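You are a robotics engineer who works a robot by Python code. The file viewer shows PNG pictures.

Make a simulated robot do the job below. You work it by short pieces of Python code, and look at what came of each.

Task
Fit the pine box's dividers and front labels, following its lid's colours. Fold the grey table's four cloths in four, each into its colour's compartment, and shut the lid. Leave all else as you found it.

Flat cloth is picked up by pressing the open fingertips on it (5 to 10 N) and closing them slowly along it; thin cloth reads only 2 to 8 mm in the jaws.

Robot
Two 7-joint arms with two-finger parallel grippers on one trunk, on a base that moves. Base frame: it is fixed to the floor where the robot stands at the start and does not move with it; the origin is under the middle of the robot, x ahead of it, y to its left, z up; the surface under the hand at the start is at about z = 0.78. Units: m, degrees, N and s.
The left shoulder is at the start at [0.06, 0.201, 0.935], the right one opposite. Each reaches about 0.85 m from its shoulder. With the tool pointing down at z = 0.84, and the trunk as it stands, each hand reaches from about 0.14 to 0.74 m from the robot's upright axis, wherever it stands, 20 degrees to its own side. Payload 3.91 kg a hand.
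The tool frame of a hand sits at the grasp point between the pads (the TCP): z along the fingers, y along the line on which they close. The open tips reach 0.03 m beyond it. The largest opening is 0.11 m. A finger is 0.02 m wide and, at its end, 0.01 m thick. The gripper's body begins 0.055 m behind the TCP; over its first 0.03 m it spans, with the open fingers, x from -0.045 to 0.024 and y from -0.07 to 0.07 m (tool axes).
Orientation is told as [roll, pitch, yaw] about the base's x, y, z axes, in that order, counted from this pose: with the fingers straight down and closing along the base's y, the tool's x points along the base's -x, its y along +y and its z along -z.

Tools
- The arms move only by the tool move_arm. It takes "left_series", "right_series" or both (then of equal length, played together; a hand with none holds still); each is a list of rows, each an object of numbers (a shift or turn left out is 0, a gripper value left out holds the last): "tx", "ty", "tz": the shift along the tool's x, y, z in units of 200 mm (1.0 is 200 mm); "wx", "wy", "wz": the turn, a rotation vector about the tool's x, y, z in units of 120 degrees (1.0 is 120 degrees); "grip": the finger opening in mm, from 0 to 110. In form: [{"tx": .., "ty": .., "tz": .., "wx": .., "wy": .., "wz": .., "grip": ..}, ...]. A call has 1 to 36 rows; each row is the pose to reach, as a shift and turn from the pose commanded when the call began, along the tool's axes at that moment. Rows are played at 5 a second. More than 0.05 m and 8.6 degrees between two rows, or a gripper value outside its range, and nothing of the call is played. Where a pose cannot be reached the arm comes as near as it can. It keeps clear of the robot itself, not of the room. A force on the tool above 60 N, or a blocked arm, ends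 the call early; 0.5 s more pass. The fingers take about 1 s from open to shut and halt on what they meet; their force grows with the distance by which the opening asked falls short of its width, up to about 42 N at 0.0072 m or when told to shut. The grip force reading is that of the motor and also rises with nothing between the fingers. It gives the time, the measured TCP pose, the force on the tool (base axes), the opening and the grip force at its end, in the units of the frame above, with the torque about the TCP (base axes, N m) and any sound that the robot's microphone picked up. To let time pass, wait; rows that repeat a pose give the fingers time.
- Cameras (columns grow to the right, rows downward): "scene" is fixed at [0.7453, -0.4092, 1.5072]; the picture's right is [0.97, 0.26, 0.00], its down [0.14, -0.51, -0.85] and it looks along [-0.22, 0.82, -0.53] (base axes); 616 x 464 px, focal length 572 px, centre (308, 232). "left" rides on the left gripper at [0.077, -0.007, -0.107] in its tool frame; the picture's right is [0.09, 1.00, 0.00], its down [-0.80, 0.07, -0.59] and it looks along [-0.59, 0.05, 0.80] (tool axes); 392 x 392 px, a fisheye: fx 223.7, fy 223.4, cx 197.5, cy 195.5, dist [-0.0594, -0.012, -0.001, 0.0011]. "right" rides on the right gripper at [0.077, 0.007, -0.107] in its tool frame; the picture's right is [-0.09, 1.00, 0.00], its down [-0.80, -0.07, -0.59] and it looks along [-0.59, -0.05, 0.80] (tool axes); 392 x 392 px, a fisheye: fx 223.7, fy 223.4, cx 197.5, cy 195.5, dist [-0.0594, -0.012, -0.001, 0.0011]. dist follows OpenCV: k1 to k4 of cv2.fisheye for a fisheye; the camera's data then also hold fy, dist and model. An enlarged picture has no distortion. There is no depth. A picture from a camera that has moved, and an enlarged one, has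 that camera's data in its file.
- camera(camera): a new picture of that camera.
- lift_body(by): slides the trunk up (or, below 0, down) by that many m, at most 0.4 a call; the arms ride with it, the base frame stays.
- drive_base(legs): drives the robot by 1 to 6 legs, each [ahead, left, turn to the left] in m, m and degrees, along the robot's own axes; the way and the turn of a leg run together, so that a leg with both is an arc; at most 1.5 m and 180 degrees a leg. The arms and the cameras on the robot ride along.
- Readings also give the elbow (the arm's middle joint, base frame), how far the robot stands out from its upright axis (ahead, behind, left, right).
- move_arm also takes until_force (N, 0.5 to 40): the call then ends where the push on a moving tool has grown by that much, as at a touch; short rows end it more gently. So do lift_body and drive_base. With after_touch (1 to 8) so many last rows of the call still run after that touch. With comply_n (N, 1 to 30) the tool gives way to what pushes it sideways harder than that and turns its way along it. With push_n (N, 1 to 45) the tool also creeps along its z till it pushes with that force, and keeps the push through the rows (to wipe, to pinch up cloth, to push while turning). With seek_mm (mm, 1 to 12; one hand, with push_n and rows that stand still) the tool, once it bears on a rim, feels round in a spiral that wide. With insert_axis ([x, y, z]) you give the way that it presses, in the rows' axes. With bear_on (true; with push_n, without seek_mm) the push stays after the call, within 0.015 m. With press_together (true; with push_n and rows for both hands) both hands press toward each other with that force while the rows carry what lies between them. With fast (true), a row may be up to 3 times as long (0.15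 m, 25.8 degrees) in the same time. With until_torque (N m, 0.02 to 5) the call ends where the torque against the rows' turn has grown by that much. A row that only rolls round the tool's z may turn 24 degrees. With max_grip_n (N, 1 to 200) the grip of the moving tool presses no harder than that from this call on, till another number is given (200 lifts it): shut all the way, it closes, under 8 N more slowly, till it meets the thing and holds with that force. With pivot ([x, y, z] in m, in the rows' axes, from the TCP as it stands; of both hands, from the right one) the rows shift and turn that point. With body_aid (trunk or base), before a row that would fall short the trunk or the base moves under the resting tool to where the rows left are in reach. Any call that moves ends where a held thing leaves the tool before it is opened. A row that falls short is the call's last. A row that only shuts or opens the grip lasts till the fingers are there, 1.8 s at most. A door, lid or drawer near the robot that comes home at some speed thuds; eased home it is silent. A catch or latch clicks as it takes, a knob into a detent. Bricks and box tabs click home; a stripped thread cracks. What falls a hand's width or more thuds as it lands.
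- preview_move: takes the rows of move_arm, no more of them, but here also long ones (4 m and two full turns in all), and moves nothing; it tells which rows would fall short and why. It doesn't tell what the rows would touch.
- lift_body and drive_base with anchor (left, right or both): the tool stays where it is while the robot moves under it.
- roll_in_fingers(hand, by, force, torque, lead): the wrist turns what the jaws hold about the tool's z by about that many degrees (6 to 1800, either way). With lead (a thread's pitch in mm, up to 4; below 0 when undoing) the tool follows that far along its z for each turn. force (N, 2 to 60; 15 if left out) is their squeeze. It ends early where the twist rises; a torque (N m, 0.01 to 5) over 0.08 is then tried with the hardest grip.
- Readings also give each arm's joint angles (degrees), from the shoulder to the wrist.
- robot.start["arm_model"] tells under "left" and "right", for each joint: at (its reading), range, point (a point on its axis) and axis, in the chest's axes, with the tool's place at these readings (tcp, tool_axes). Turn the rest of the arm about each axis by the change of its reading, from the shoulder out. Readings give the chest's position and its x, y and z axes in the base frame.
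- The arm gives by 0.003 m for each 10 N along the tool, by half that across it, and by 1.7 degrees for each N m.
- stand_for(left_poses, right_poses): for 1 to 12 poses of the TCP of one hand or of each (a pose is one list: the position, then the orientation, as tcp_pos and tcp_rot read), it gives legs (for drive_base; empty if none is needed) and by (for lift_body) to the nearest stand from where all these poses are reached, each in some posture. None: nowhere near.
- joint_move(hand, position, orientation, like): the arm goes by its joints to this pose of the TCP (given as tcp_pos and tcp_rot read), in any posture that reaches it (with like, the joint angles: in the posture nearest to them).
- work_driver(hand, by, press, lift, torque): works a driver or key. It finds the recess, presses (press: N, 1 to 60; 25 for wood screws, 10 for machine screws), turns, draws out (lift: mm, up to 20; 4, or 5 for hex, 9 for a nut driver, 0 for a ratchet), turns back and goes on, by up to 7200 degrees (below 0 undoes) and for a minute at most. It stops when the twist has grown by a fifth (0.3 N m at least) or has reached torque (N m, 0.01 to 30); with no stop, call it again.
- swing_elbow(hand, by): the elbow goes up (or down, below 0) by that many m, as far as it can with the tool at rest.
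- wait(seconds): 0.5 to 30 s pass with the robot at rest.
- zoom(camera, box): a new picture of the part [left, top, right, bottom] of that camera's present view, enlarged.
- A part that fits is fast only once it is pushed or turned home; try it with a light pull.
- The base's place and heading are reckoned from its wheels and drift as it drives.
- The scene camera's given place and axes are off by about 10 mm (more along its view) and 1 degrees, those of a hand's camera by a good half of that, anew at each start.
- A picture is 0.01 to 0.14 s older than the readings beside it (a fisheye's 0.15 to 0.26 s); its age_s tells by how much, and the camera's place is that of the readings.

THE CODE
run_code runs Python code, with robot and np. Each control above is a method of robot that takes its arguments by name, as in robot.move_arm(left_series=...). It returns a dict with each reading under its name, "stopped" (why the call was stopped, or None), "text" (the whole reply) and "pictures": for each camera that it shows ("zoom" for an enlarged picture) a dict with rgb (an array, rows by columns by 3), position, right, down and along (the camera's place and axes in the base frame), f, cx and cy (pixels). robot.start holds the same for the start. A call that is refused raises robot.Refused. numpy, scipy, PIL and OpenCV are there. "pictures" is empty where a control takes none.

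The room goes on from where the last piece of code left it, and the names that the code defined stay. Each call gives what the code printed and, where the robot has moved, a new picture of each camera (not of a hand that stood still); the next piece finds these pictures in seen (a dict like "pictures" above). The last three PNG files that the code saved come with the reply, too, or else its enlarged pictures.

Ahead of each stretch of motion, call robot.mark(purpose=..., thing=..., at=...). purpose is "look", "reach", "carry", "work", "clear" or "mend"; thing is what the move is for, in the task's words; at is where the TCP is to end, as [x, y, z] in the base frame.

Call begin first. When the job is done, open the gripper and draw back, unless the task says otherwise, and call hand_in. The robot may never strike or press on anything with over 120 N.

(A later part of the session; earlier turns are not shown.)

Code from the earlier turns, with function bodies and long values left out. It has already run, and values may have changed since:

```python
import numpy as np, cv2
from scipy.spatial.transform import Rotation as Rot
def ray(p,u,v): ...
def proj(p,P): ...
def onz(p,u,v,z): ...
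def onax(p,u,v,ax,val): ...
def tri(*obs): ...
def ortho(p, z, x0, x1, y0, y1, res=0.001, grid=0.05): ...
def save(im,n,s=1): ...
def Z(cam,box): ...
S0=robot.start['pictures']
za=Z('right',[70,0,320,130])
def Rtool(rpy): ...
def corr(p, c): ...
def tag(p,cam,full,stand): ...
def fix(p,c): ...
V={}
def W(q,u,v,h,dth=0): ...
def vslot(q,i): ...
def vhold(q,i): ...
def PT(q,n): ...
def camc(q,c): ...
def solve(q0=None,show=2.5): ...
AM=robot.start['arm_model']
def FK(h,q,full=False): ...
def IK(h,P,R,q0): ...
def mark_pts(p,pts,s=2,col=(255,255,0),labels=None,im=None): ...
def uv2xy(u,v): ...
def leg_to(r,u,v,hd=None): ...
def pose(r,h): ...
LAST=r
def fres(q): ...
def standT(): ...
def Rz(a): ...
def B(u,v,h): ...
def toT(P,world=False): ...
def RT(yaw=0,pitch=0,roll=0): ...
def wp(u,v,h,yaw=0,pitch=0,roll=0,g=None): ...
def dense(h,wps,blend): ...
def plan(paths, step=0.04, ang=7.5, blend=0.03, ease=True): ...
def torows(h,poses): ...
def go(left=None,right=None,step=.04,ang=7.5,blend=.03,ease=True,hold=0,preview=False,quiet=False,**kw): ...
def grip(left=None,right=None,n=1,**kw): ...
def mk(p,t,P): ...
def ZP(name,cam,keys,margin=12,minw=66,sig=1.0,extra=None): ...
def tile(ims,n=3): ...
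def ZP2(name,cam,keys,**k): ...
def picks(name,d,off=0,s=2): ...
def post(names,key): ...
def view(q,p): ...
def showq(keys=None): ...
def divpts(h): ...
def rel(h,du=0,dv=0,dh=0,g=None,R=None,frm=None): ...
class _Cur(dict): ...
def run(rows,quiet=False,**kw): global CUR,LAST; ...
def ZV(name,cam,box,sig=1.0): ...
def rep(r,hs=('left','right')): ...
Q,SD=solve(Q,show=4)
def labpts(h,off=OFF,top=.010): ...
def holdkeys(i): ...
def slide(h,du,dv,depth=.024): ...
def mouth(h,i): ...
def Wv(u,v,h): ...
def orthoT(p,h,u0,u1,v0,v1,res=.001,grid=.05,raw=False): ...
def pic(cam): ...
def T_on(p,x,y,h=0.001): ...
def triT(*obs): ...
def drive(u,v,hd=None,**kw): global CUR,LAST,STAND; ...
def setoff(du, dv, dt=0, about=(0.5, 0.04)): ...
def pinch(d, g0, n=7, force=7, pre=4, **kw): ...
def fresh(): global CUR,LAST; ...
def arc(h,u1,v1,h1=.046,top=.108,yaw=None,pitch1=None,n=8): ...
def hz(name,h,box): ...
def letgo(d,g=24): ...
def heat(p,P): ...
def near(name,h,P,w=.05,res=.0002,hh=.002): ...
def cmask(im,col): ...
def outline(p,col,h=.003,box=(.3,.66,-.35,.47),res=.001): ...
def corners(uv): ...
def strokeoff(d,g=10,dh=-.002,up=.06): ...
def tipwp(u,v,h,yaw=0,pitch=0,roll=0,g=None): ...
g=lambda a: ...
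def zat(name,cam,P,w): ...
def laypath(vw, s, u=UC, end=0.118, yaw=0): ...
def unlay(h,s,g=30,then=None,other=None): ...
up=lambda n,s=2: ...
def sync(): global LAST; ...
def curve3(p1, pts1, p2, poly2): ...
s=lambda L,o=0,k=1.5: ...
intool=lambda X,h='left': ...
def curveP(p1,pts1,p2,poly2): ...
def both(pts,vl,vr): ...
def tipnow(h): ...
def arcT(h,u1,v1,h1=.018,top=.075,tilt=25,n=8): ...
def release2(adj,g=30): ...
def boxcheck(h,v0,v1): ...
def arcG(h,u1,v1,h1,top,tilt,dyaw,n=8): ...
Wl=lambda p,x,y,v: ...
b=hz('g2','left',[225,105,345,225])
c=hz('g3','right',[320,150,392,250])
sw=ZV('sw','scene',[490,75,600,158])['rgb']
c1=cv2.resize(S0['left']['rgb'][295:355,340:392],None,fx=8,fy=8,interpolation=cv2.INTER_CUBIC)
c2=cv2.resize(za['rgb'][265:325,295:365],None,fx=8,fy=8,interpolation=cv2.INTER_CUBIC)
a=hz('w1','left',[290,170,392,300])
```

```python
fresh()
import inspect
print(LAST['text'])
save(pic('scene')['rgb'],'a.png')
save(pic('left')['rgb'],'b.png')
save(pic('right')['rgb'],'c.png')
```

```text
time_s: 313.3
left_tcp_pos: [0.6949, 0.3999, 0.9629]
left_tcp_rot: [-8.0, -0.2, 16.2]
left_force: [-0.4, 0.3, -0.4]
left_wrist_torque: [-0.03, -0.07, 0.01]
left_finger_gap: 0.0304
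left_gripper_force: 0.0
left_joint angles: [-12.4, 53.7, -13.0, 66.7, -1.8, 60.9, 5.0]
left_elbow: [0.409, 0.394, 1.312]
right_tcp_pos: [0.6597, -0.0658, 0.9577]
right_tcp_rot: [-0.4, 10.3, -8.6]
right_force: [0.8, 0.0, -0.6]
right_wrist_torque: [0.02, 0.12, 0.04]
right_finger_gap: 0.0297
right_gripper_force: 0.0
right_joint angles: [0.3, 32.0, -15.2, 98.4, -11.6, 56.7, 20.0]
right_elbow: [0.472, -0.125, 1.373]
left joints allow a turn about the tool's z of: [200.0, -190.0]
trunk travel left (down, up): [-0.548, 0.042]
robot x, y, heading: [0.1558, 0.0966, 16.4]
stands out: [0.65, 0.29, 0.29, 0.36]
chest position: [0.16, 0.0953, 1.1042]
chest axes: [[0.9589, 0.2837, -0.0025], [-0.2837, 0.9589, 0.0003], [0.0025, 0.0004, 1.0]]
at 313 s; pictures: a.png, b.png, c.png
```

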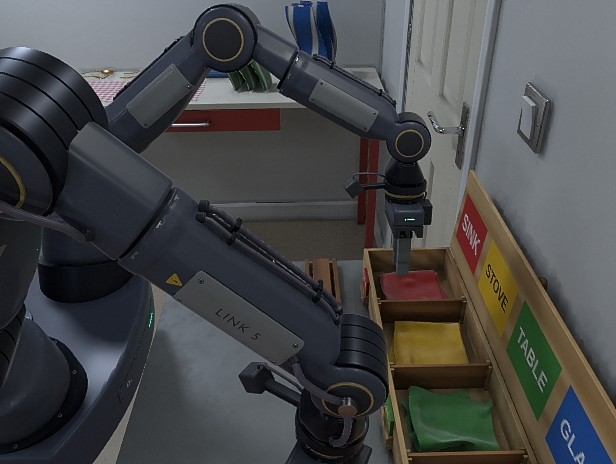

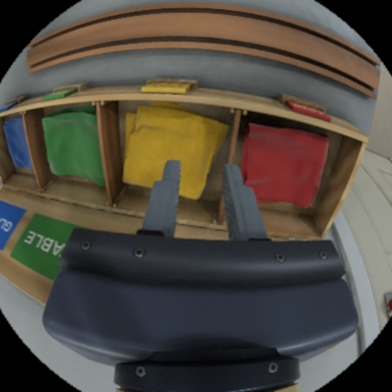

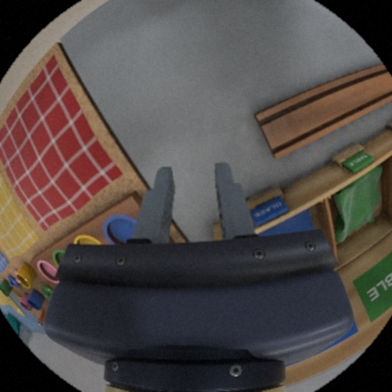

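```python
a=ZV('g1','scene',[370,340,540,464])['rgb']
b=ZV('k1','scene',[490,230,616,330])['rgb']
c=ZV('sw2','scene',[470,60,600,170])['rgb']
save(a,'a.png');save(b,'b.png');save(c,'c.png')
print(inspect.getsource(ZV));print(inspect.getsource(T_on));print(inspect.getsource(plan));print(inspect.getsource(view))
print(Q)
```

```text
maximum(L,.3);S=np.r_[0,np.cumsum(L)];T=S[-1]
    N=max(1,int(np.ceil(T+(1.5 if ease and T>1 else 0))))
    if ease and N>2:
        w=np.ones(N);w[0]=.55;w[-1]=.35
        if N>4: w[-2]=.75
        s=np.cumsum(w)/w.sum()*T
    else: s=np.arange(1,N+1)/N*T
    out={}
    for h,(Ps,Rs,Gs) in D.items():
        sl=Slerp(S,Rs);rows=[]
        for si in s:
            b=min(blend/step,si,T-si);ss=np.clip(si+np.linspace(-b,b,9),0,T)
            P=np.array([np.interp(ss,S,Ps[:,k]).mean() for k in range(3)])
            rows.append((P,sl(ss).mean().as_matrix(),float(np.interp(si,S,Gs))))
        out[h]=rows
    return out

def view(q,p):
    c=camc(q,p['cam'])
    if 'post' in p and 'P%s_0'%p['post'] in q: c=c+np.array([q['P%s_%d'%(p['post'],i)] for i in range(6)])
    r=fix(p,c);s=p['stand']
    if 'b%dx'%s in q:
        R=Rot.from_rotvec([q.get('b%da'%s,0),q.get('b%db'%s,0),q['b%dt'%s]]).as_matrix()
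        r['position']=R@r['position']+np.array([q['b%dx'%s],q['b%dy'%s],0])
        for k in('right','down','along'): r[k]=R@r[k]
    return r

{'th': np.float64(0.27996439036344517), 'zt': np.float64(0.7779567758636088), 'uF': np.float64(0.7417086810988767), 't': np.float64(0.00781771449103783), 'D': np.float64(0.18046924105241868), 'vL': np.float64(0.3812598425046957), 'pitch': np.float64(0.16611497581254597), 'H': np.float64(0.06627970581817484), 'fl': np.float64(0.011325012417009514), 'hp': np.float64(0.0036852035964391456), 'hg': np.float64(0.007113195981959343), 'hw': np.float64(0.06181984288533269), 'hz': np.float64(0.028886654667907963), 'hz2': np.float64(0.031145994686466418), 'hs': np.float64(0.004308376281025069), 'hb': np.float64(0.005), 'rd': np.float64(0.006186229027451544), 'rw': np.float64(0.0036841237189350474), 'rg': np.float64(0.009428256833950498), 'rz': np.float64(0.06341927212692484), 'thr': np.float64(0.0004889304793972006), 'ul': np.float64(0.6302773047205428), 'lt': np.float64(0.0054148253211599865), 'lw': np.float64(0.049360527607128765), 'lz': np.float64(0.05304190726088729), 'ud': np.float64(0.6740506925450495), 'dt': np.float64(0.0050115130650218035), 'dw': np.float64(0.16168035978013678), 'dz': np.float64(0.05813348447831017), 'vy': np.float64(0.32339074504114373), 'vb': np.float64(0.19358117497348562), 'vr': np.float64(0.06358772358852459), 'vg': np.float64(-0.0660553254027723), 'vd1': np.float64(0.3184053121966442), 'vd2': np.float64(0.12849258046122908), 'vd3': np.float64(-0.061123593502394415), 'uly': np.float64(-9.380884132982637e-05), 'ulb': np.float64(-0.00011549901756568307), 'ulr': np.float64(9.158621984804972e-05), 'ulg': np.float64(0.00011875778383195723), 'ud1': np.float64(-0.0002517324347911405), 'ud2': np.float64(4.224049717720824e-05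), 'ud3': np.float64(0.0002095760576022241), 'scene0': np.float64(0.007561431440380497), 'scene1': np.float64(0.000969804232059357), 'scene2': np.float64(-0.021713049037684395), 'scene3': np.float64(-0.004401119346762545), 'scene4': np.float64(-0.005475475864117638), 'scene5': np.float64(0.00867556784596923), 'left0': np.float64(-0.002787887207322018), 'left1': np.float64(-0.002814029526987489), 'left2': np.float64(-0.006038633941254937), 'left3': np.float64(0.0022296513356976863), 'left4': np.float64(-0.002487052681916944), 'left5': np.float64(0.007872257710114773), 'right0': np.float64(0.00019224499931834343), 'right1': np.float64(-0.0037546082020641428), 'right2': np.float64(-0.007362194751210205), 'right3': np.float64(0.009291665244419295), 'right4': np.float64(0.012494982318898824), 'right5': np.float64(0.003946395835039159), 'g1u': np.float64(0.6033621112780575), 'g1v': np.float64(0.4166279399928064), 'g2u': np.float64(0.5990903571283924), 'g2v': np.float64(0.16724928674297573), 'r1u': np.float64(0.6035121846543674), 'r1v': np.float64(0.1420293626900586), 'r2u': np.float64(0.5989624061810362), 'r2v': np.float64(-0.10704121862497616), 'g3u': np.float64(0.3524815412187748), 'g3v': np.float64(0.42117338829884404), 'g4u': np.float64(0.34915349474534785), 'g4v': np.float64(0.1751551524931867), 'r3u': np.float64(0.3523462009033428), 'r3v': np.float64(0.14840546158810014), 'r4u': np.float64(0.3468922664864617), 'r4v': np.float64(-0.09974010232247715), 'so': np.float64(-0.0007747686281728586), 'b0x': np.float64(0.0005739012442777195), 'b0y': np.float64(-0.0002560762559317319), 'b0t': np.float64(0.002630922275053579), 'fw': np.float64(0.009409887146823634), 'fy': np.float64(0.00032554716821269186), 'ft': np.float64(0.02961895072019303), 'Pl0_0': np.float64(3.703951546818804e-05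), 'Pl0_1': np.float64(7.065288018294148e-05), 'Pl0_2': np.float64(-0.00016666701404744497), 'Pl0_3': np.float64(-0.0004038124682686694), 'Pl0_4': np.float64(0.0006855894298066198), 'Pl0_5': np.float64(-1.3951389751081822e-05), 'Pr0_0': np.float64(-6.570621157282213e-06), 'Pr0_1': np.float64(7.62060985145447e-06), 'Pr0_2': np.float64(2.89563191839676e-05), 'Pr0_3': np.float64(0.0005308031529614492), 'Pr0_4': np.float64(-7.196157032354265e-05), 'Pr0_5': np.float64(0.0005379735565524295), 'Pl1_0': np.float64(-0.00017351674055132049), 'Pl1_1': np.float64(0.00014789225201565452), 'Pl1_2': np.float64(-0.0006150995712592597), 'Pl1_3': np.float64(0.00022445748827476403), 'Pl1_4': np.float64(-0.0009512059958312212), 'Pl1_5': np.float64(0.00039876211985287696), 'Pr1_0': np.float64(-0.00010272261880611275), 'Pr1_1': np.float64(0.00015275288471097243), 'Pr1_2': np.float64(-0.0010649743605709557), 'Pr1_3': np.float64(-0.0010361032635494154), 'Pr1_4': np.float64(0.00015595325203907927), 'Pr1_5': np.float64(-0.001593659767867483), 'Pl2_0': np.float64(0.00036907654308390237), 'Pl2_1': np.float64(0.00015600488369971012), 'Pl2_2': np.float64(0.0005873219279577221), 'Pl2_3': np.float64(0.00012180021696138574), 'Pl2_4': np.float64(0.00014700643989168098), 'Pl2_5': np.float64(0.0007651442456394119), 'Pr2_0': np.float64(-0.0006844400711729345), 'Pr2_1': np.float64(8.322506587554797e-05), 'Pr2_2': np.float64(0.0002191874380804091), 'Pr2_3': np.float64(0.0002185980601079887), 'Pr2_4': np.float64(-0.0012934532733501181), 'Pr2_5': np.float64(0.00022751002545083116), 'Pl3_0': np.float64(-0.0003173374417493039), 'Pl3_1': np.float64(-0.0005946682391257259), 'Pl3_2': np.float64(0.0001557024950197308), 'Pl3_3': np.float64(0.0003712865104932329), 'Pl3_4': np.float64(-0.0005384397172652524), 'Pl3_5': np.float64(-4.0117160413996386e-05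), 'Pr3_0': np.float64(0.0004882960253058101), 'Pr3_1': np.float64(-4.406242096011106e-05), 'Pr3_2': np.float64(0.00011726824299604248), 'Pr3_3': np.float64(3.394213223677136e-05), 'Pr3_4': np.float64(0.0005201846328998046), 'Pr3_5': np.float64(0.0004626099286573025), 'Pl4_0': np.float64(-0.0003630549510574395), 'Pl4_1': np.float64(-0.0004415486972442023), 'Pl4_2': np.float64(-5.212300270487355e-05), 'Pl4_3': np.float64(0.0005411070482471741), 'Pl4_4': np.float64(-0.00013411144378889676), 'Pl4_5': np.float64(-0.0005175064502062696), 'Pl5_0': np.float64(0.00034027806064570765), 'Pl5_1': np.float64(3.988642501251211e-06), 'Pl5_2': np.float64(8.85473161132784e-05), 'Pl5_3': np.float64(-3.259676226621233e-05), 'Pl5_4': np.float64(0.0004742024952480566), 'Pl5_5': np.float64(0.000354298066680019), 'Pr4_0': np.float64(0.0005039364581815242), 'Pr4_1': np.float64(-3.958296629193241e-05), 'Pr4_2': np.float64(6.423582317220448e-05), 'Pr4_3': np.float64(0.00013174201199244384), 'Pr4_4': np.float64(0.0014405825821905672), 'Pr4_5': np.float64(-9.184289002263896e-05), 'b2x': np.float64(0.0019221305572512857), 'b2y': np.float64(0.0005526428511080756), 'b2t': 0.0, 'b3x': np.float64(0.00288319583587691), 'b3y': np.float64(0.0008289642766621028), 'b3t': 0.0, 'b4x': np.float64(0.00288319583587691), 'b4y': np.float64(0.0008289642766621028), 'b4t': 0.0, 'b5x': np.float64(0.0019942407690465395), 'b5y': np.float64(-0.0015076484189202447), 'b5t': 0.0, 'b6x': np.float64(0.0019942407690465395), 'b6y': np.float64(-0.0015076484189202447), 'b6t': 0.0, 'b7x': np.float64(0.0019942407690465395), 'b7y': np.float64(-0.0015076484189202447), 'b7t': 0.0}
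at 313 s; pictures: a.png, b.png, c.png
```

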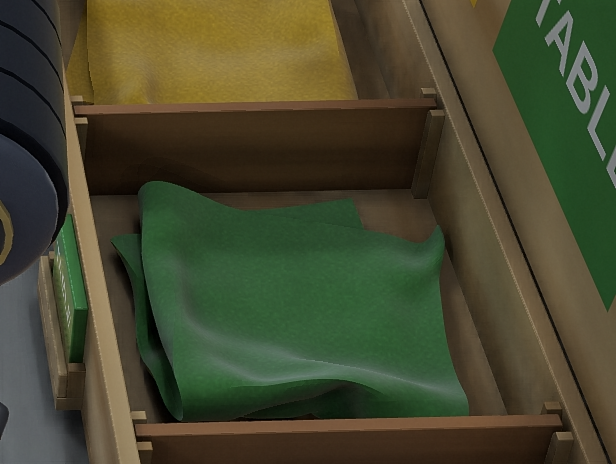

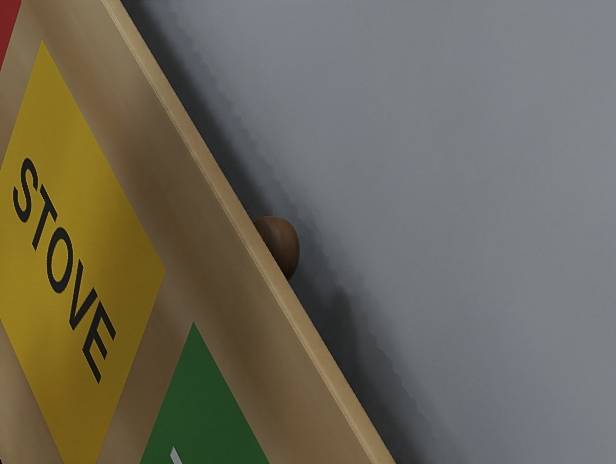

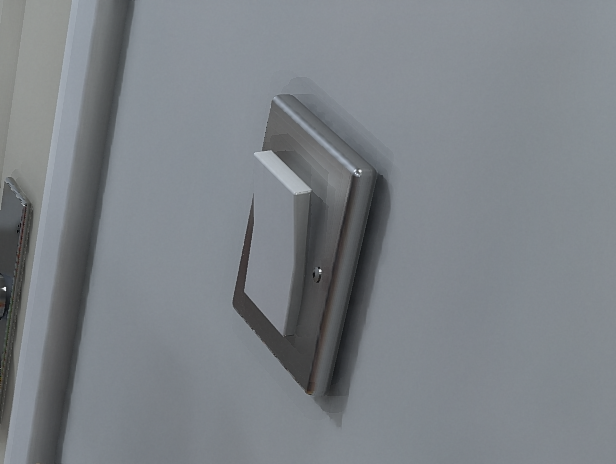

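```python
print(list(V.keys())[-40:])
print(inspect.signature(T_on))
p=V['za'];print(p['cam'],p['rgb'].shape,toT(view(Q,p)['position'],True).round(3))
save(up(p['rgb'][265:323,295:353],8) if False else cv2.resize(p['rgb'][265:323,295:353],None,fx=8,fy=8,interpolation=cv2.INTER_CUBIC),'a.png')
save(cv2.resize(p['rgb'],None,fx=2,fy=2,interpolation=cv2.INTER_CUBIC),'b.png')
for uw in (0.96,0.976,0.99,1.0,1.02):
    pv=view(Q,V['sw2'])
    out=[]
    for x,y in ((277,97),(357,175),(311,395),(234,303)):
        d=pv['along']+pv['right']*(x-pv['cx'])/pv['f']+pv['down']*(y-pv['cy'])/pv['f']
        a=toT(pv['position'],True);b=toT(pv['position']+d,True);t=(uw-a[0])/(b[0]-a[0]);out.append((a+t*(b-a)).round(3))
    print(uw,out)
```

```text
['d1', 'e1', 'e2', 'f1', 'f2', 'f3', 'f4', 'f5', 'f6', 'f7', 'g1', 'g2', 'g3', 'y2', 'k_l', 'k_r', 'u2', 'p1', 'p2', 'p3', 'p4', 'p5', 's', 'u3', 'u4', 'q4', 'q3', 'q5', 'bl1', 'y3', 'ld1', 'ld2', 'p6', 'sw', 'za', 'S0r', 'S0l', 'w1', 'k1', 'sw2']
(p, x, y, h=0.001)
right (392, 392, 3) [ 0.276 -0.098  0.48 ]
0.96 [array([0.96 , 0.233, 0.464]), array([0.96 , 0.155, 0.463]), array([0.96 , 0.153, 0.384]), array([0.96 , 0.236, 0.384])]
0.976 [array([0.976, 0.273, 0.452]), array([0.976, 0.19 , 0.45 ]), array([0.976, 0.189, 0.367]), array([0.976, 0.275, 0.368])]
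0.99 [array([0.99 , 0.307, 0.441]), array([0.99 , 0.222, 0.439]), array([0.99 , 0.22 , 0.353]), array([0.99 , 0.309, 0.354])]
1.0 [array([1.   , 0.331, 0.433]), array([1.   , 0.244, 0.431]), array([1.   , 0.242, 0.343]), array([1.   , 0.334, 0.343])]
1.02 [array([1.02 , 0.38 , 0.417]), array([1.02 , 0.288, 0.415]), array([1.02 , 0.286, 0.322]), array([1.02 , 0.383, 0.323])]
at 313 s; pictures: a.png, b.png
```

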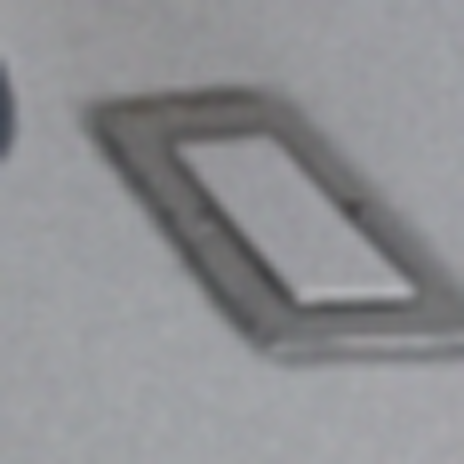

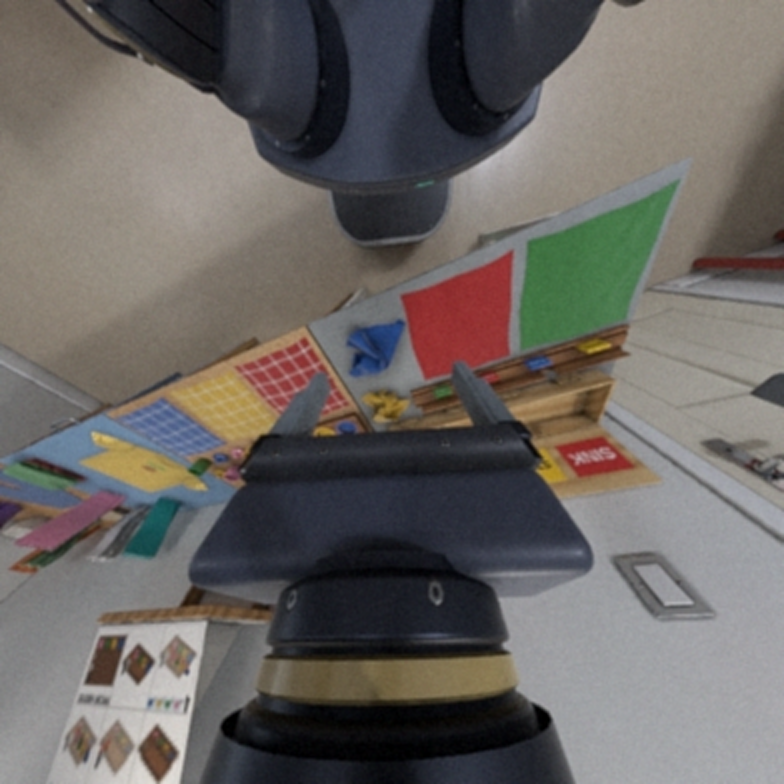

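```python
c=lambda x,y:(295+(x+.5)/8-.5,265+(y+.5)/8-.5)
for s,z in (((357,175),(262,345)),((311,395),(90,112)),((234,303),(280,92)),((254,153),(415,296)),((297,193),(298,304)),((285,335),(174,146))):
    print(triT((V['sw2'],*s),(V['za'],*c(*z))))
print(AM['right'])
print(robot.start['text'])
```

```text
(array([0.9697, 0.1759, 0.4544]), [0.0008, 0.0008])
(array([0.9714, 0.1776, 0.3707]), [0.0016, 0.0016])
(array([0.9735, 0.2677, 0.3694]), [0.0014, 0.0014])
(array([0.9585, 0.2408, 0.4414]), [0.0004, 0.0004])
(array([0.9585, 0.1961, 0.4422]), [0.0004, 0.0004])
(array([0.9668, 0.2004, 0.3861]), [0.0, 0.0])
{'at': [-45.4, 22.21, -1.75, 64.2, -14.38, 107.16, 41.16], 'range': [[-129.0, 129.0], [-84.0, 118.0], [-147.0, 147.0], [2.0, 152.0], [-164.0, 164.0], [-115.0, 115.0], [-172.0, 172.0]], 'point': [[0.0589, -0.1467, -0.151], [0.0587, -0.202, 0.0002], [0.0855, -0.2086, 0.0977], [0.148, -0.2241, 0.3254], [0.2198, -0.1614, 0.3551], [0.3725, -0.0283, 0.4182], [0.3727, -0.0283, 0.3482]], 'axis': [[0.0013, 0.3435, -0.9392], [-0.7124, 0.6594, 0.2402], [0.2641, -0.0653, 0.9623], [-0.6922, 0.682, 0.2362], [0.7197, 0.6274, 0.2974], [-0.657, 0.7539, -0.0009], [0.0024, 0.001, -1.0]], 'slides': [False, False, False, False, False, False, False], 'tcp': [0.373, -0.0281, 0.2132], 'tool_axes': [[-1.0, 0.0017, -0.0024], [0.0017, 1.0, 0.001], [0.0024, 0.001, -1.0]]}
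time_s: 0.0
left_tcp_pos: [0.3949, 0.3298, 1.1714]
left_tcp_rot: [-0.1, 0.0, 0.0]
left_force: [0.0, 0.0, 0.0]
left_wrist_torque: [0.0, 0.0, 0.0]
left_finger_gap: 0.1099
left_gripper_force: 0.0
left_joint angles: [-4.8, 8.3, 0.8, 58.2, -22.0, 113.9, -3.4]
left_elbow: [0.108, 0.312, 1.251]
right_tcp_pos: [0.3762, -0.0266, 1.1471]
right_tcp_rot: [0.0, 0.0, -0.1]
right_force: [0.0, 0.0, 0.0]
right_wrist_torque: [0.0, 0.0, 0.0]
right_finger_gap: 0.1099
right_gripper_force: 0.0
right_joint angles: [-45.4, 22.2, -1.7, 64.2, -14.4, 107.2, 41.2]
right_elbow: [0.15, -0.223, 1.261]
trunk travel left (down, up): [-0.379, 0.211]
robot x, y, heading: [0.0032, -0.0002, -0.0]
stands out: [0.44, 0.29, 0.4, 0.3]
chest position: [0.0013, 0.0006, 0.9351]
chest axes: [[1.0, 0.0, -0.0014], [0.0, 1.0, -0.0007], [0.0014, 0.0007, 1.0]]
at 313 s; pictures: none, as the robot has not moved
```

```python
P=robot.start['pictures']
save(np.hstack([cv2.resize(P['left']['rgb'],None,fx=2,fy=2,interpolation=cv2.INTER_CUBIC),cv2.resize(P['right']['rgb'],None,fx=2,fy=2,interpolation=cv2.INTER_CUBIC)]),'a.png')
save(np.hstack([P['scene']['rgb'],pic('scene')['rgb']]),'b.png')
for k,p in V.items():
    if p['cam']!='scene' and 'dist' in p and p['dist'] is not None:
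        pv=view(Q,p);a=toT(pv['position'],True);d=toT(pv['position']+pv['along'],True)-a
        print(k,p['cam'],p['stand'],a.round(2),d.round(2))
w=tipwp(0.953,0.0455,0.215,0,-20)
def pl(w): return list(map(float,w[0]))+list(map(float,Rot.from_matrix(w[1]@np.diag([-1.,1,-1])).as_euler('xyz',degrees=True)))
w2=tipwp(0.96,0.0455,0.255,0,-25);w3=tipwp(0.765,0.0455,0.08,0,-20)
print(robot.stand_for(right_poses=[pl(w),pl(w2),pl(w3)])['text'])
print(robot.stand_for(left_poses=[pl(w),pl(w2),pl(w3)])['text'])
```

```text
k_l left 1 [0.49 0.22 0.25] [ 0.04 -0.59 -0.81]
k_r right 1 [ 0.49 -0.17  0.25] [ 0.05  0.59 -0.81]
S0r right 0 [ 0.28 -0.1   0.48] [ 0.55 -0.2  -0.81]
S0l left 0 [0.39 0.22 0.5 ] [ 0.58 -0.12 -0.81]
legs: [[0.225, 0.0, 0.0]]
by: 0.0
legs: [[0.225, 0.0, 0.0]]
by: 0.0
at 313 s; pictures: scene, a.png, b.png
```

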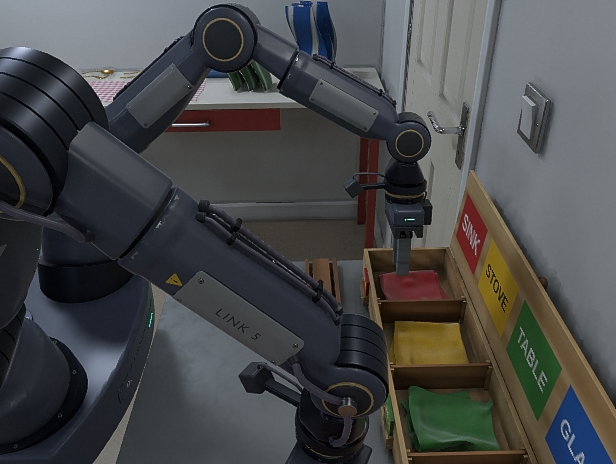

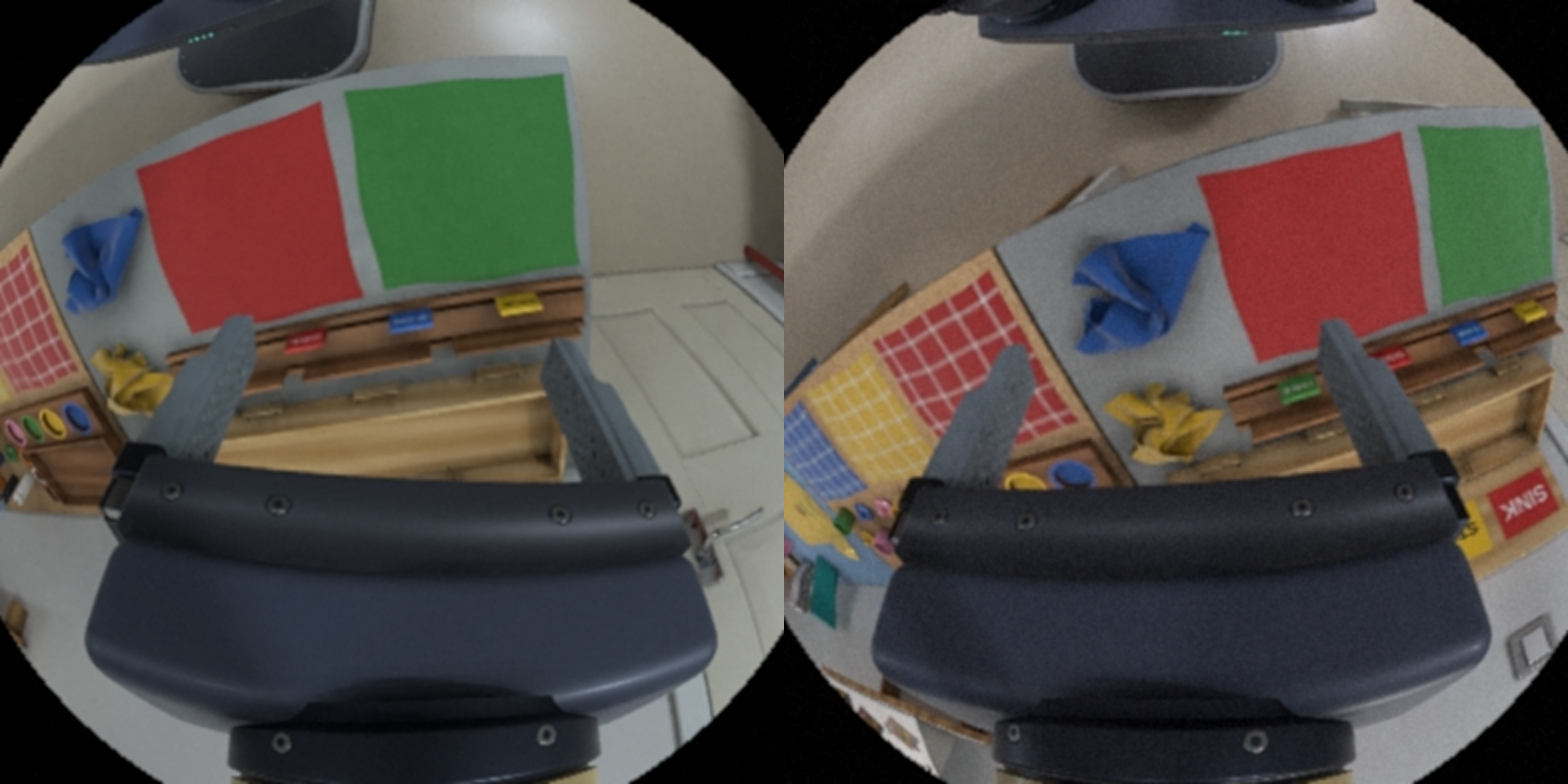

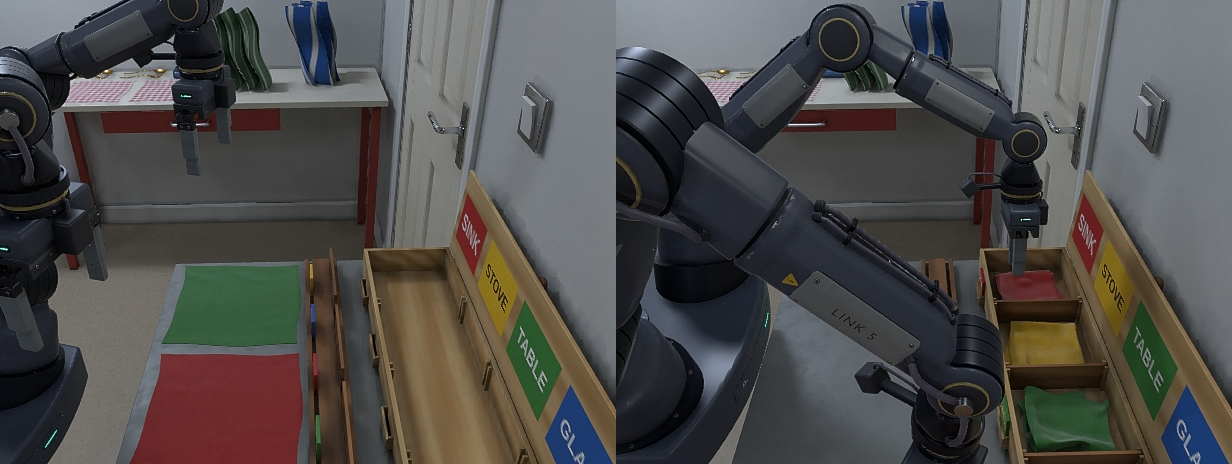

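```python
def ik_turn(h,w,turn,q0=None,fw=0):
    C=np.array(LAST['chest position']);A=np.array(LAST['chest axes']).T
    x,y,hd=LAST['robot x, y, heading'];c=np.array([x,y,0]);Rr=Rz(np.radians(turn))
    C=Rr@(C-c)+c+fw*A[:,0];A=Rr@A
    q,e=IK(h,A.T@(w[0]-C),A.T@w[1],np.array(LAST[h+'_joint angles']) if q0 is None else q0)
    return q.round(0),round(e,1)
ws=[tipwp(0.959,0.0455,0.25,0,-25),tipwp(0.953,0.0455,0.215,0,-20),tipwp(0.86,0.0455,0.205,0,-20),tipwp(0.765,0.0455,0.08,0,-20)]
for turn in (0,8,12,16,20):
    print(turn,[ik_turn('right',w,turn) for w in ws])
for x,y,k in ((1075-784,60,'S0r'),(1283-784,55,'S0r'),(1170-784,100,'S0r'),(180,70,'S0l'),(365,45,'S0l'),(280,92,'S0l')):
    for hh in (-0.48,-0.58):
        X=T_on(V[k],x/2,y/2,hh);print(k,hh,np.round(Rz(Q['th'])@np.r_[X[:2],0],3)[:2],end='  ')
    print()
```

```text
0 [(array([-21.,  83.,  -1.,   4., -26.,  74.,  19.]), np.float64(10.3)), (array([-19.,  85.,   1.,   4., -26.,  75.,  19.]), np.float64(15.3)), (array([-27.,  63., -12.,  53., -18.,  55.,  29.]), np.float64(0.0)), (array([-35.,  64., -21.,  83., -18.,  26.,  40.]), np.float64(0.0))]
8 [(array([-16.,  70., -14.,  25., -15.,  66.,  21.]), np.float64(0.0)), (array([-14.,  75., -14.,  18., -13.,  72.,  20.]), np.float64(0.0)), (array([-22.,  55., -15.,  63., -19.,  50.,  31.]), np.float64(0.0)), (array([-30.,  58., -24.,  91., -20.,  22.,  42.]), np.float64(0.0))]
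12 [(array([-14.,  64., -15.,  35., -16.,  62.,  23.]), np.float64(0.0)), (array([-12.,  68., -14.,  30., -14.,  66.,  21.]), np.float64(0.0)), (array([-20.,  51., -16.,  68., -20.,  48.,  31.]), np.float64(0.0)), (array([-28.,  56., -25.,  94., -23.,  20.,  45.]), np.float64(0.0))]
16 [(array([-11.,  58., -16.,  42., -17.,  58.,  23.]), np.float64(0.0)), (array([ -9.,  62., -15.,  39., -15.,  62.,  22.]), np.float64(0.0)), (array([-17.,  47., -17.,  72., -20.,  46.,  32.]), np.float64(0.0)), (array([-25.,  53., -27.,  98., -23.,  18.,  46.]), np.float64(0.0))]
20 [(array([ -8.,  54., -17.,  48., -17.,  55.,  24.]), np.float64(0.0)), (array([ -6.,  58., -15.,  46., -15.,  58.,  23.]), np.float64(0.0)), (array([-14.,  44., -19.,  77., -20.,  44.,  32.]), np.float64(0.0)), (array([-22.,  50., -27., 101., -27.,  16.,  49.]), np.float64(0.0))]
S0r -0.48 [ 0.12 -0.21]  S0r -0.58 [ 0.102 -0.23 ]  
S0r -0.48 [0.142 0.223]  S0r -0.58 [0.127 0.248]  
S0r -0.48 [ 0.25  -0.023]  S0r -0.58 [ 0.246 -0.023]  
S0l -0.48 [ 0.16  -0.186]  S0l -0.58 [ 0.145 -0.238]  
S0l -0.48 [0.141 0.244]  S0l -0.58 [0.124 0.236]  
S0l -0.48 [0.258 0.069]  S0l -0.58 [0.252 0.043]
at 313 s; pictures: none, as the robot has not moved
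```

```python
x,y,hd=LAST['robot x, y, heading'];b=toT(np.r_[x,y,0])
mk('reach','green cloth and lid of the pine box',B(0.669,-0.15,0.179))
drive(b[0],b[1],hd=12.4)
```

```text
left t=314.5 uvh [0.736  0.313  0.1853] rpy [-8.1 -0.2 12.2] F [-0.2  0.1 -0.2] gap 0.0304 gf 0.2 q [-12, 54, -13, 67, -2, 61, 5]
right t=314.5 uvh [ 0.6689 -0.1495  0.1797] rpy [ -0.5  10.3 -12.5] F [ 0.3 -0.3 -0.2] gap 0.0297 gf 0.1 q [0, 32, -15, 98, -12, 57, 20]
base [0.182 0.047] 28.5
at 315 s; pictures: scene, right, left
```

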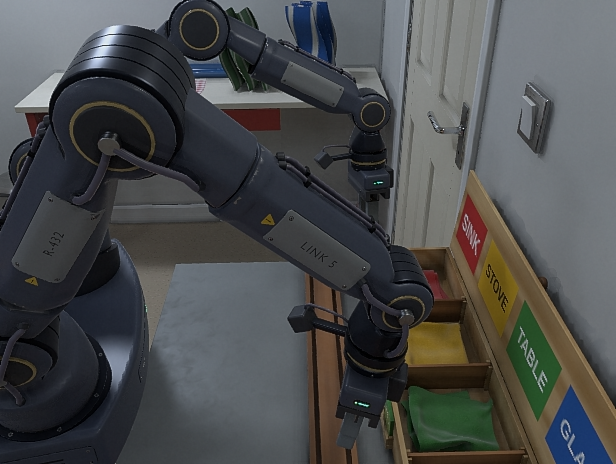

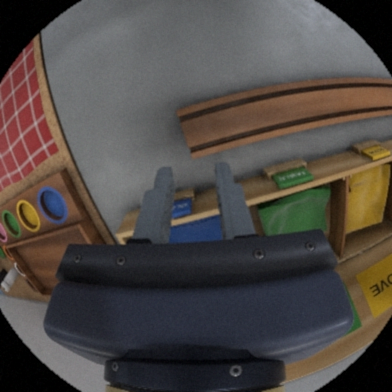

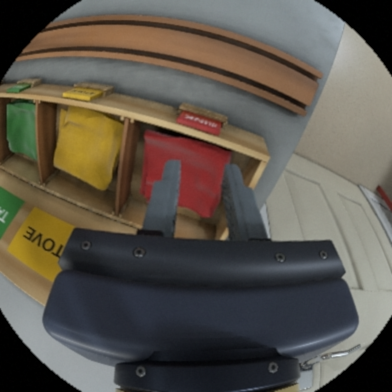

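```python
fresh();sync()
mk('reach','green cloth',B(0.825,-0.07,0.145))
go(left=[wp(0.60,0.28,0.23,-15,-15,0,60)],right=[wp(0.825,-0.07,0.145,0,0,0,30)])
fresh()
save(boxcheck('right',-0.2,0.12),'a.png')
save(hz('gr3','right',[110,70,290,250]),'b.png')
save(ZV('g4','scene',[370,340,540,464])['rgb'],'c.png')
```

```text
left sync [ 0.2 -0.1  0. ]
right sync [ 0.  -0.1  0. ]
left t=316.6 uvh [0.5997 0.2803 0.2298] rpy [  0.  -15.2 -15.3] F [ 1.2  0.9 -0.7] gap 0.0633 gf 0.0 q [-22, 25, -13, 111, -17, 34, -6]
right t=316.6 uvh [ 0.8252 -0.0697  0.1448] rpy [-0.1  0.2 -0.2] F [ 0.4 -0.1 -0.3] gap 0.0297 gf 0.0 q [-2, 55, -11, 66, -13, 59, 15]
at 317 s; pictures: scene, right, left, a.png, b.png, c.png
```

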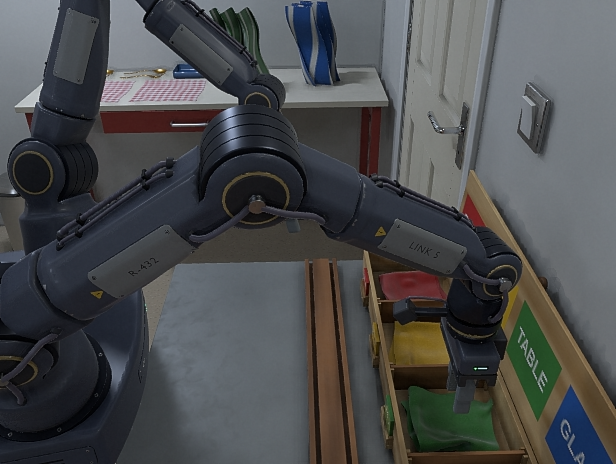

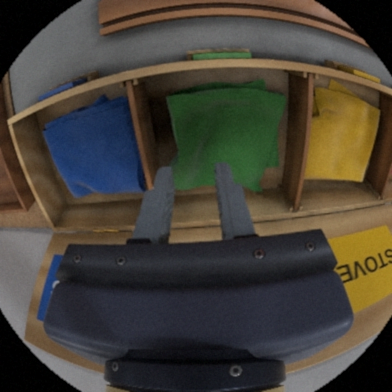

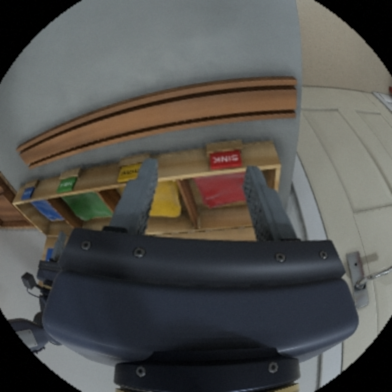

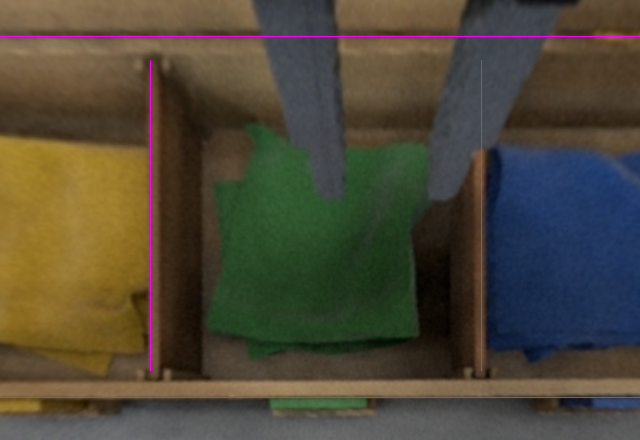

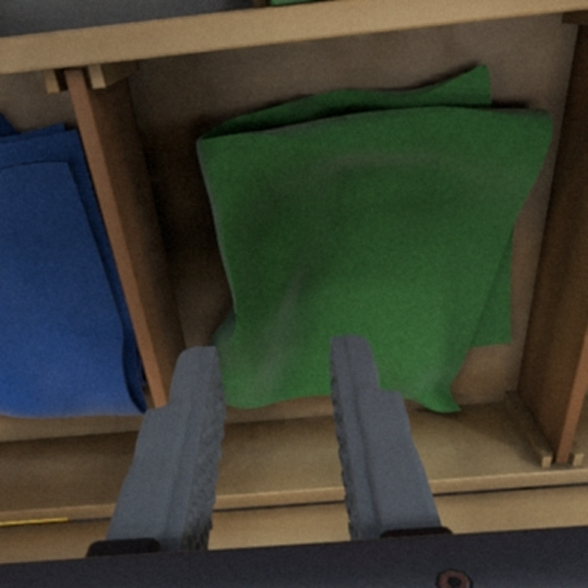

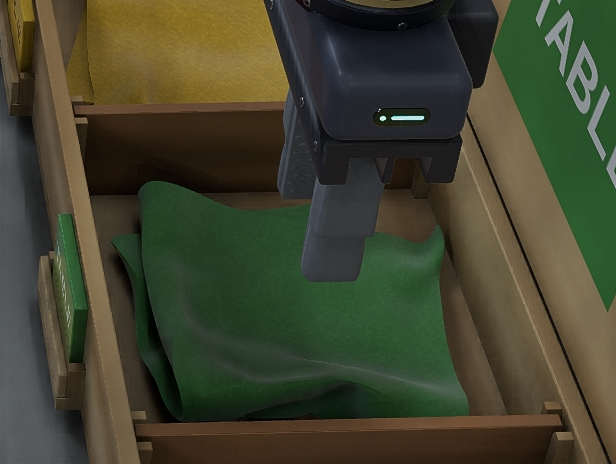

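```python
z=lambda x,y:((x+.5)/1.5-.5,(y+.5)/1.5-.5)
for n,a,b in (('fold front',(200,141),(178,417)),('top front',(549,118),(148,184)),('top far',(458,409),(440,228)),('bot far',(511,342),(353,200)),('bot front',(486,67),(112,239)),('fold far',(228,404),(467,410)),('ridge',(283,320),(370,368)),('ridge2',(330,165),(190,318)),('lip',(234,300),(345,380))):
    print(n,triT((V['gr3'],*z(*a)),(V['g4'],*b)))
```

```text
fold front (array([ 0.7764, -0.0922,  0.033 ]), [0.0013, 0.0013])
top front (array([0.7824, 0.028 , 0.034 ]), [0.0012, 0.0012])
top far (array([0.9119, 0.0121, 0.0191]), [0.0003, 0.0003])
bot far (array([0.8804, 0.036 , 0.0118]), [0.0001, 0.0001])
bot front (array([0.7655, 0.0087, 0.0209]), [0.0001, 0.0001])
fold far (array([ 0.8864, -0.0975,  0.039 ]), [0.0015, 0.0015])
ridge (array([ 0.855 , -0.0693,  0.0282]), [0.0036, 0.0036])
ridge2 (array([ 0.7884, -0.0476,  0.0368]), [0.0005, 0.0005])
lip (array([ 0.8374, -0.0871,  0.0444]), [0.0042, 0.0042])
at 317 s; pictures: none, as the robot has not moved
```

```python
mk('work','green cloth',B(0.828,-0.072,0.05))
go(right=[tipwp(0.828,-0.072,0.075,0,0,0,4),tipwp(0.828,-0.072,0.052,0,0,0,2)])
r=run({'right':torows('right',[tipwp(0.828,-0.072,h,0,0,0) for h in np.arange(0.047,0.0165,-0.005)])},until_force=4)
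fresh()
save(ZV('g5','scene',[370,340,540,464])['rgb'],'a.png')
save(hz('gr4','right',[90,40,310,260]),'b.png')
```

```text
right t=318.2 uvh [ 0.8279 -0.0724  0.0816] rpy [ 0.2 -0.1  0.4] F [ 0.5  0.1 -0.1] gap 0.0 gf 27.1 q [1, 61, -11, 65, -13, 53, 14]
right t=320.0 uvh [ 0.8289 -0.0719  0.048 ] rpy [-0.3 -0.1 -0.1] F [-0.2  0.2  0.4] gap 0.0 gf 27.4 q [2, 65, -11, 63, -13, 50, 14]
at 320 s; pictures: scene, right, left, a.png, b.png
```

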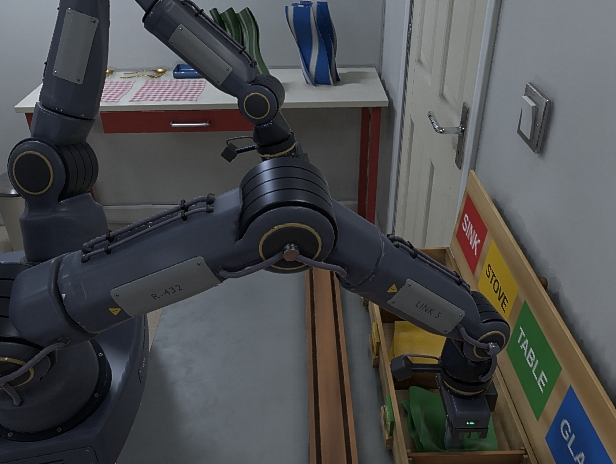

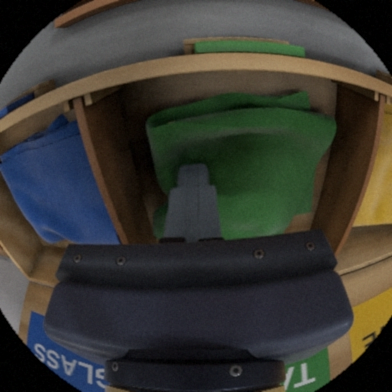

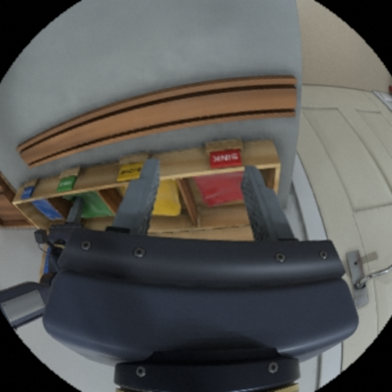

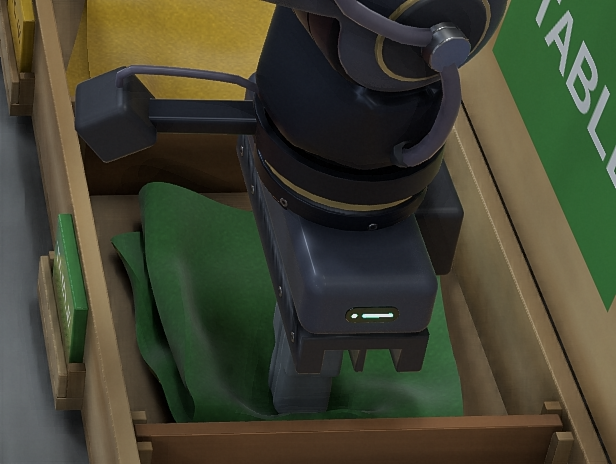

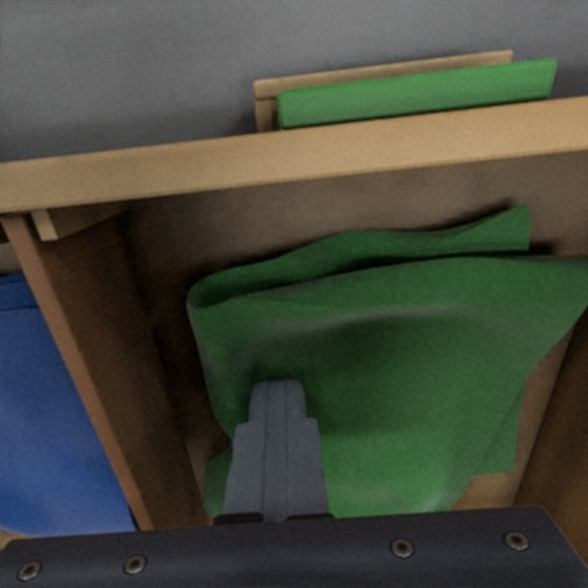

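```python
mk('reach','lid of the pine box (knob)',tipwp(0.938,0.0455,0.268,0,-25)[0])
go(right=[tipwp(0.828,-0.072,0.085,0,0,0,2),tipwp(0.85,-0.01,0.20,0,-13,0,30),tipwp(0.895,0.04,0.272,0,-23,0,44),tipwp(0.938,0.0455,0.268,0,-25,0,44)],blend=.02)
fresh()
save(ZV('g6','scene',[370,340,540,464])['rgb'],'a.png')
save(hz('kn1','right',[130,110,270,250]),'b.png')
save(ZV('kn2','scene',[480,215,600,305])['rgb'],'c.png')
```

```text
right t=322.7 uvh [0.9246 0.0452 0.2948] rpy [ -0.  -24.7  -0. ] F [-0.8  0.2 -0.4] gap 0.0444 gf 0.1 q [-16, 58, -14, 43, -18, 60, 25]
at 323 s; pictures: scene, right, a.png, b.png, c.png
```

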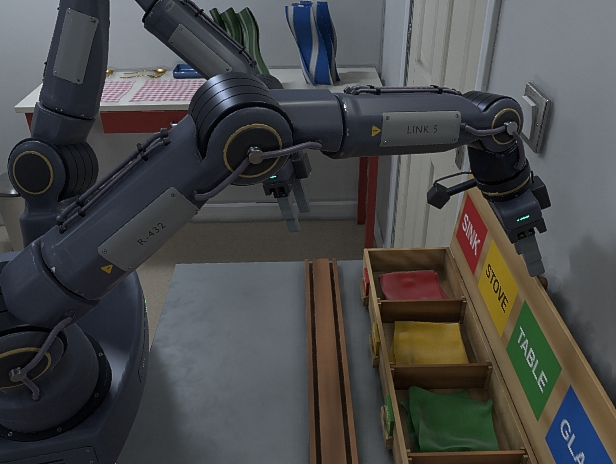

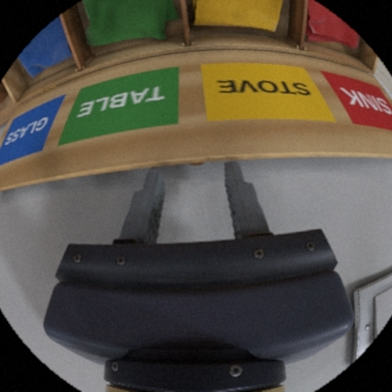

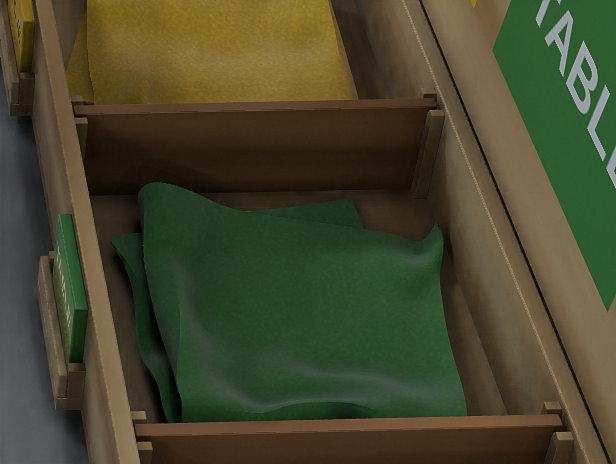

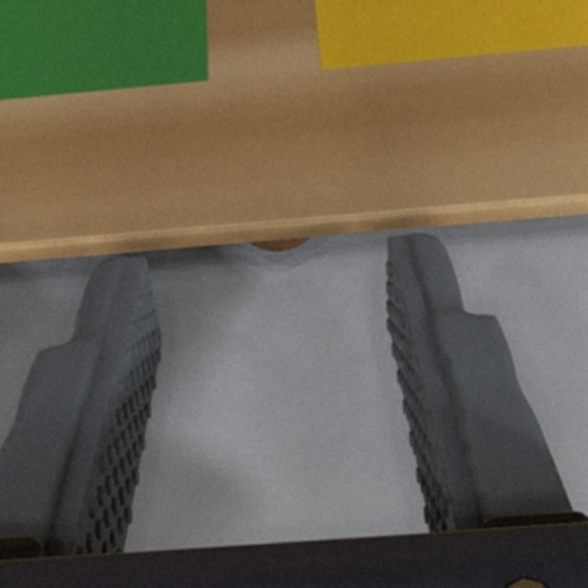

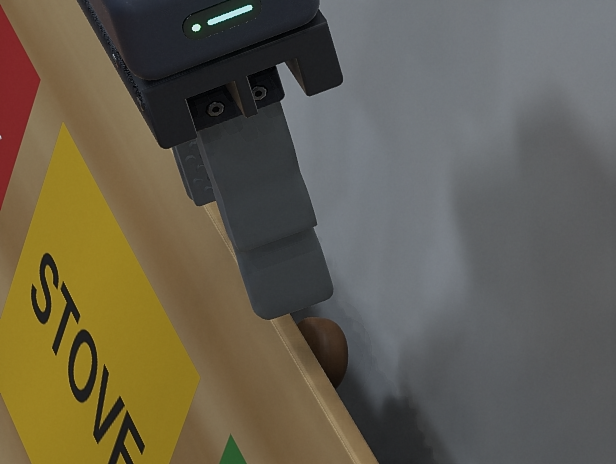

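```python
def uh_ray(name,x,y,vv=0.0455):
    pv=view(Q,V[name]);d=pv['along']+pv['right']*(x-pv['cx'])/pv['f']+pv['down']*(y-pv['cy'])/pv['f']
    a=toT(pv['position'],True);b=toT(pv['position']+d,True)-a
    return a,b/np.linalg.norm(b)
for n,x,y in (('inner',280,224),('outer',280,239),('knob',280,251)):
    a,d=uh_ray('kn1',*z(x,y));print(n,a.round(4),d.round(4),'at u=.945',(a+d*(.945-a[0])/d[0]).round(4),'at u=.97',(a+d*(.97-a[0])/d[0]).round(4))
im=cv2.resize(V['kn2']['rgb'],None,fx=2,fy=2,interpolation=cv2.INTER_CUBIC).copy()
pv=view(Q,V['kn2'])
def pp(P): return tuple(int(round(c*2+.5)) for c in proj(pv,Wv(*P)))
P,R=pose(LAST,'right')
for sy in (-1,1):
    pts=[toT(P+R@[sx*.01,sy*(.0222+.01),zz]) for sx,zz in((-1,0.01),(-1,.03),(1,.03),(1,0.01))]
    cv2.polylines(im,[np.array([pp(q) for q in pts])],False,(255,0,255),1)
for uu in (.942,.9476): cv2.line(im,pp((uu,-.05,.246)),pp((uu,.15,.246)),(0,255,255),1)
c=pp((.961,.0455,.225));r=int(.013/np.linalg.norm(Wv(.961,.0455,.225)-pv['position'])*pv['f']*2);cv2.circle(im,c,r,(0,255,0),1)
save(im[350:928,300:950],'a.png')
k=ZV('kn3','scene',[530,268,560,298])['rgb'];save(np.clip(k.astype(float)*1.8,0,255).astype(np.uint8),'b.png')
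```

```text
inner [0.8015 0.0534 0.3601] [ 0.7794 -0.0318 -0.6257] at u=.945 [0.945  0.0475 0.2449] at u=.97 [0.97   0.0465 0.2249]
outer [0.8015 0.0534 0.3601] [ 0.7901 -0.0332 -0.6121] at u=.945 [0.945  0.0473 0.2489] at u=.97 [0.97   0.0463 0.2296]
knob [0.8015 0.0534 0.3601] [ 0.7984 -0.0343 -0.6011] at u=.945 [0.945  0.0472 0.2521] at u=.97 [0.97   0.0461 0.2333]
at 323 s; pictures: a.png, b.png
```

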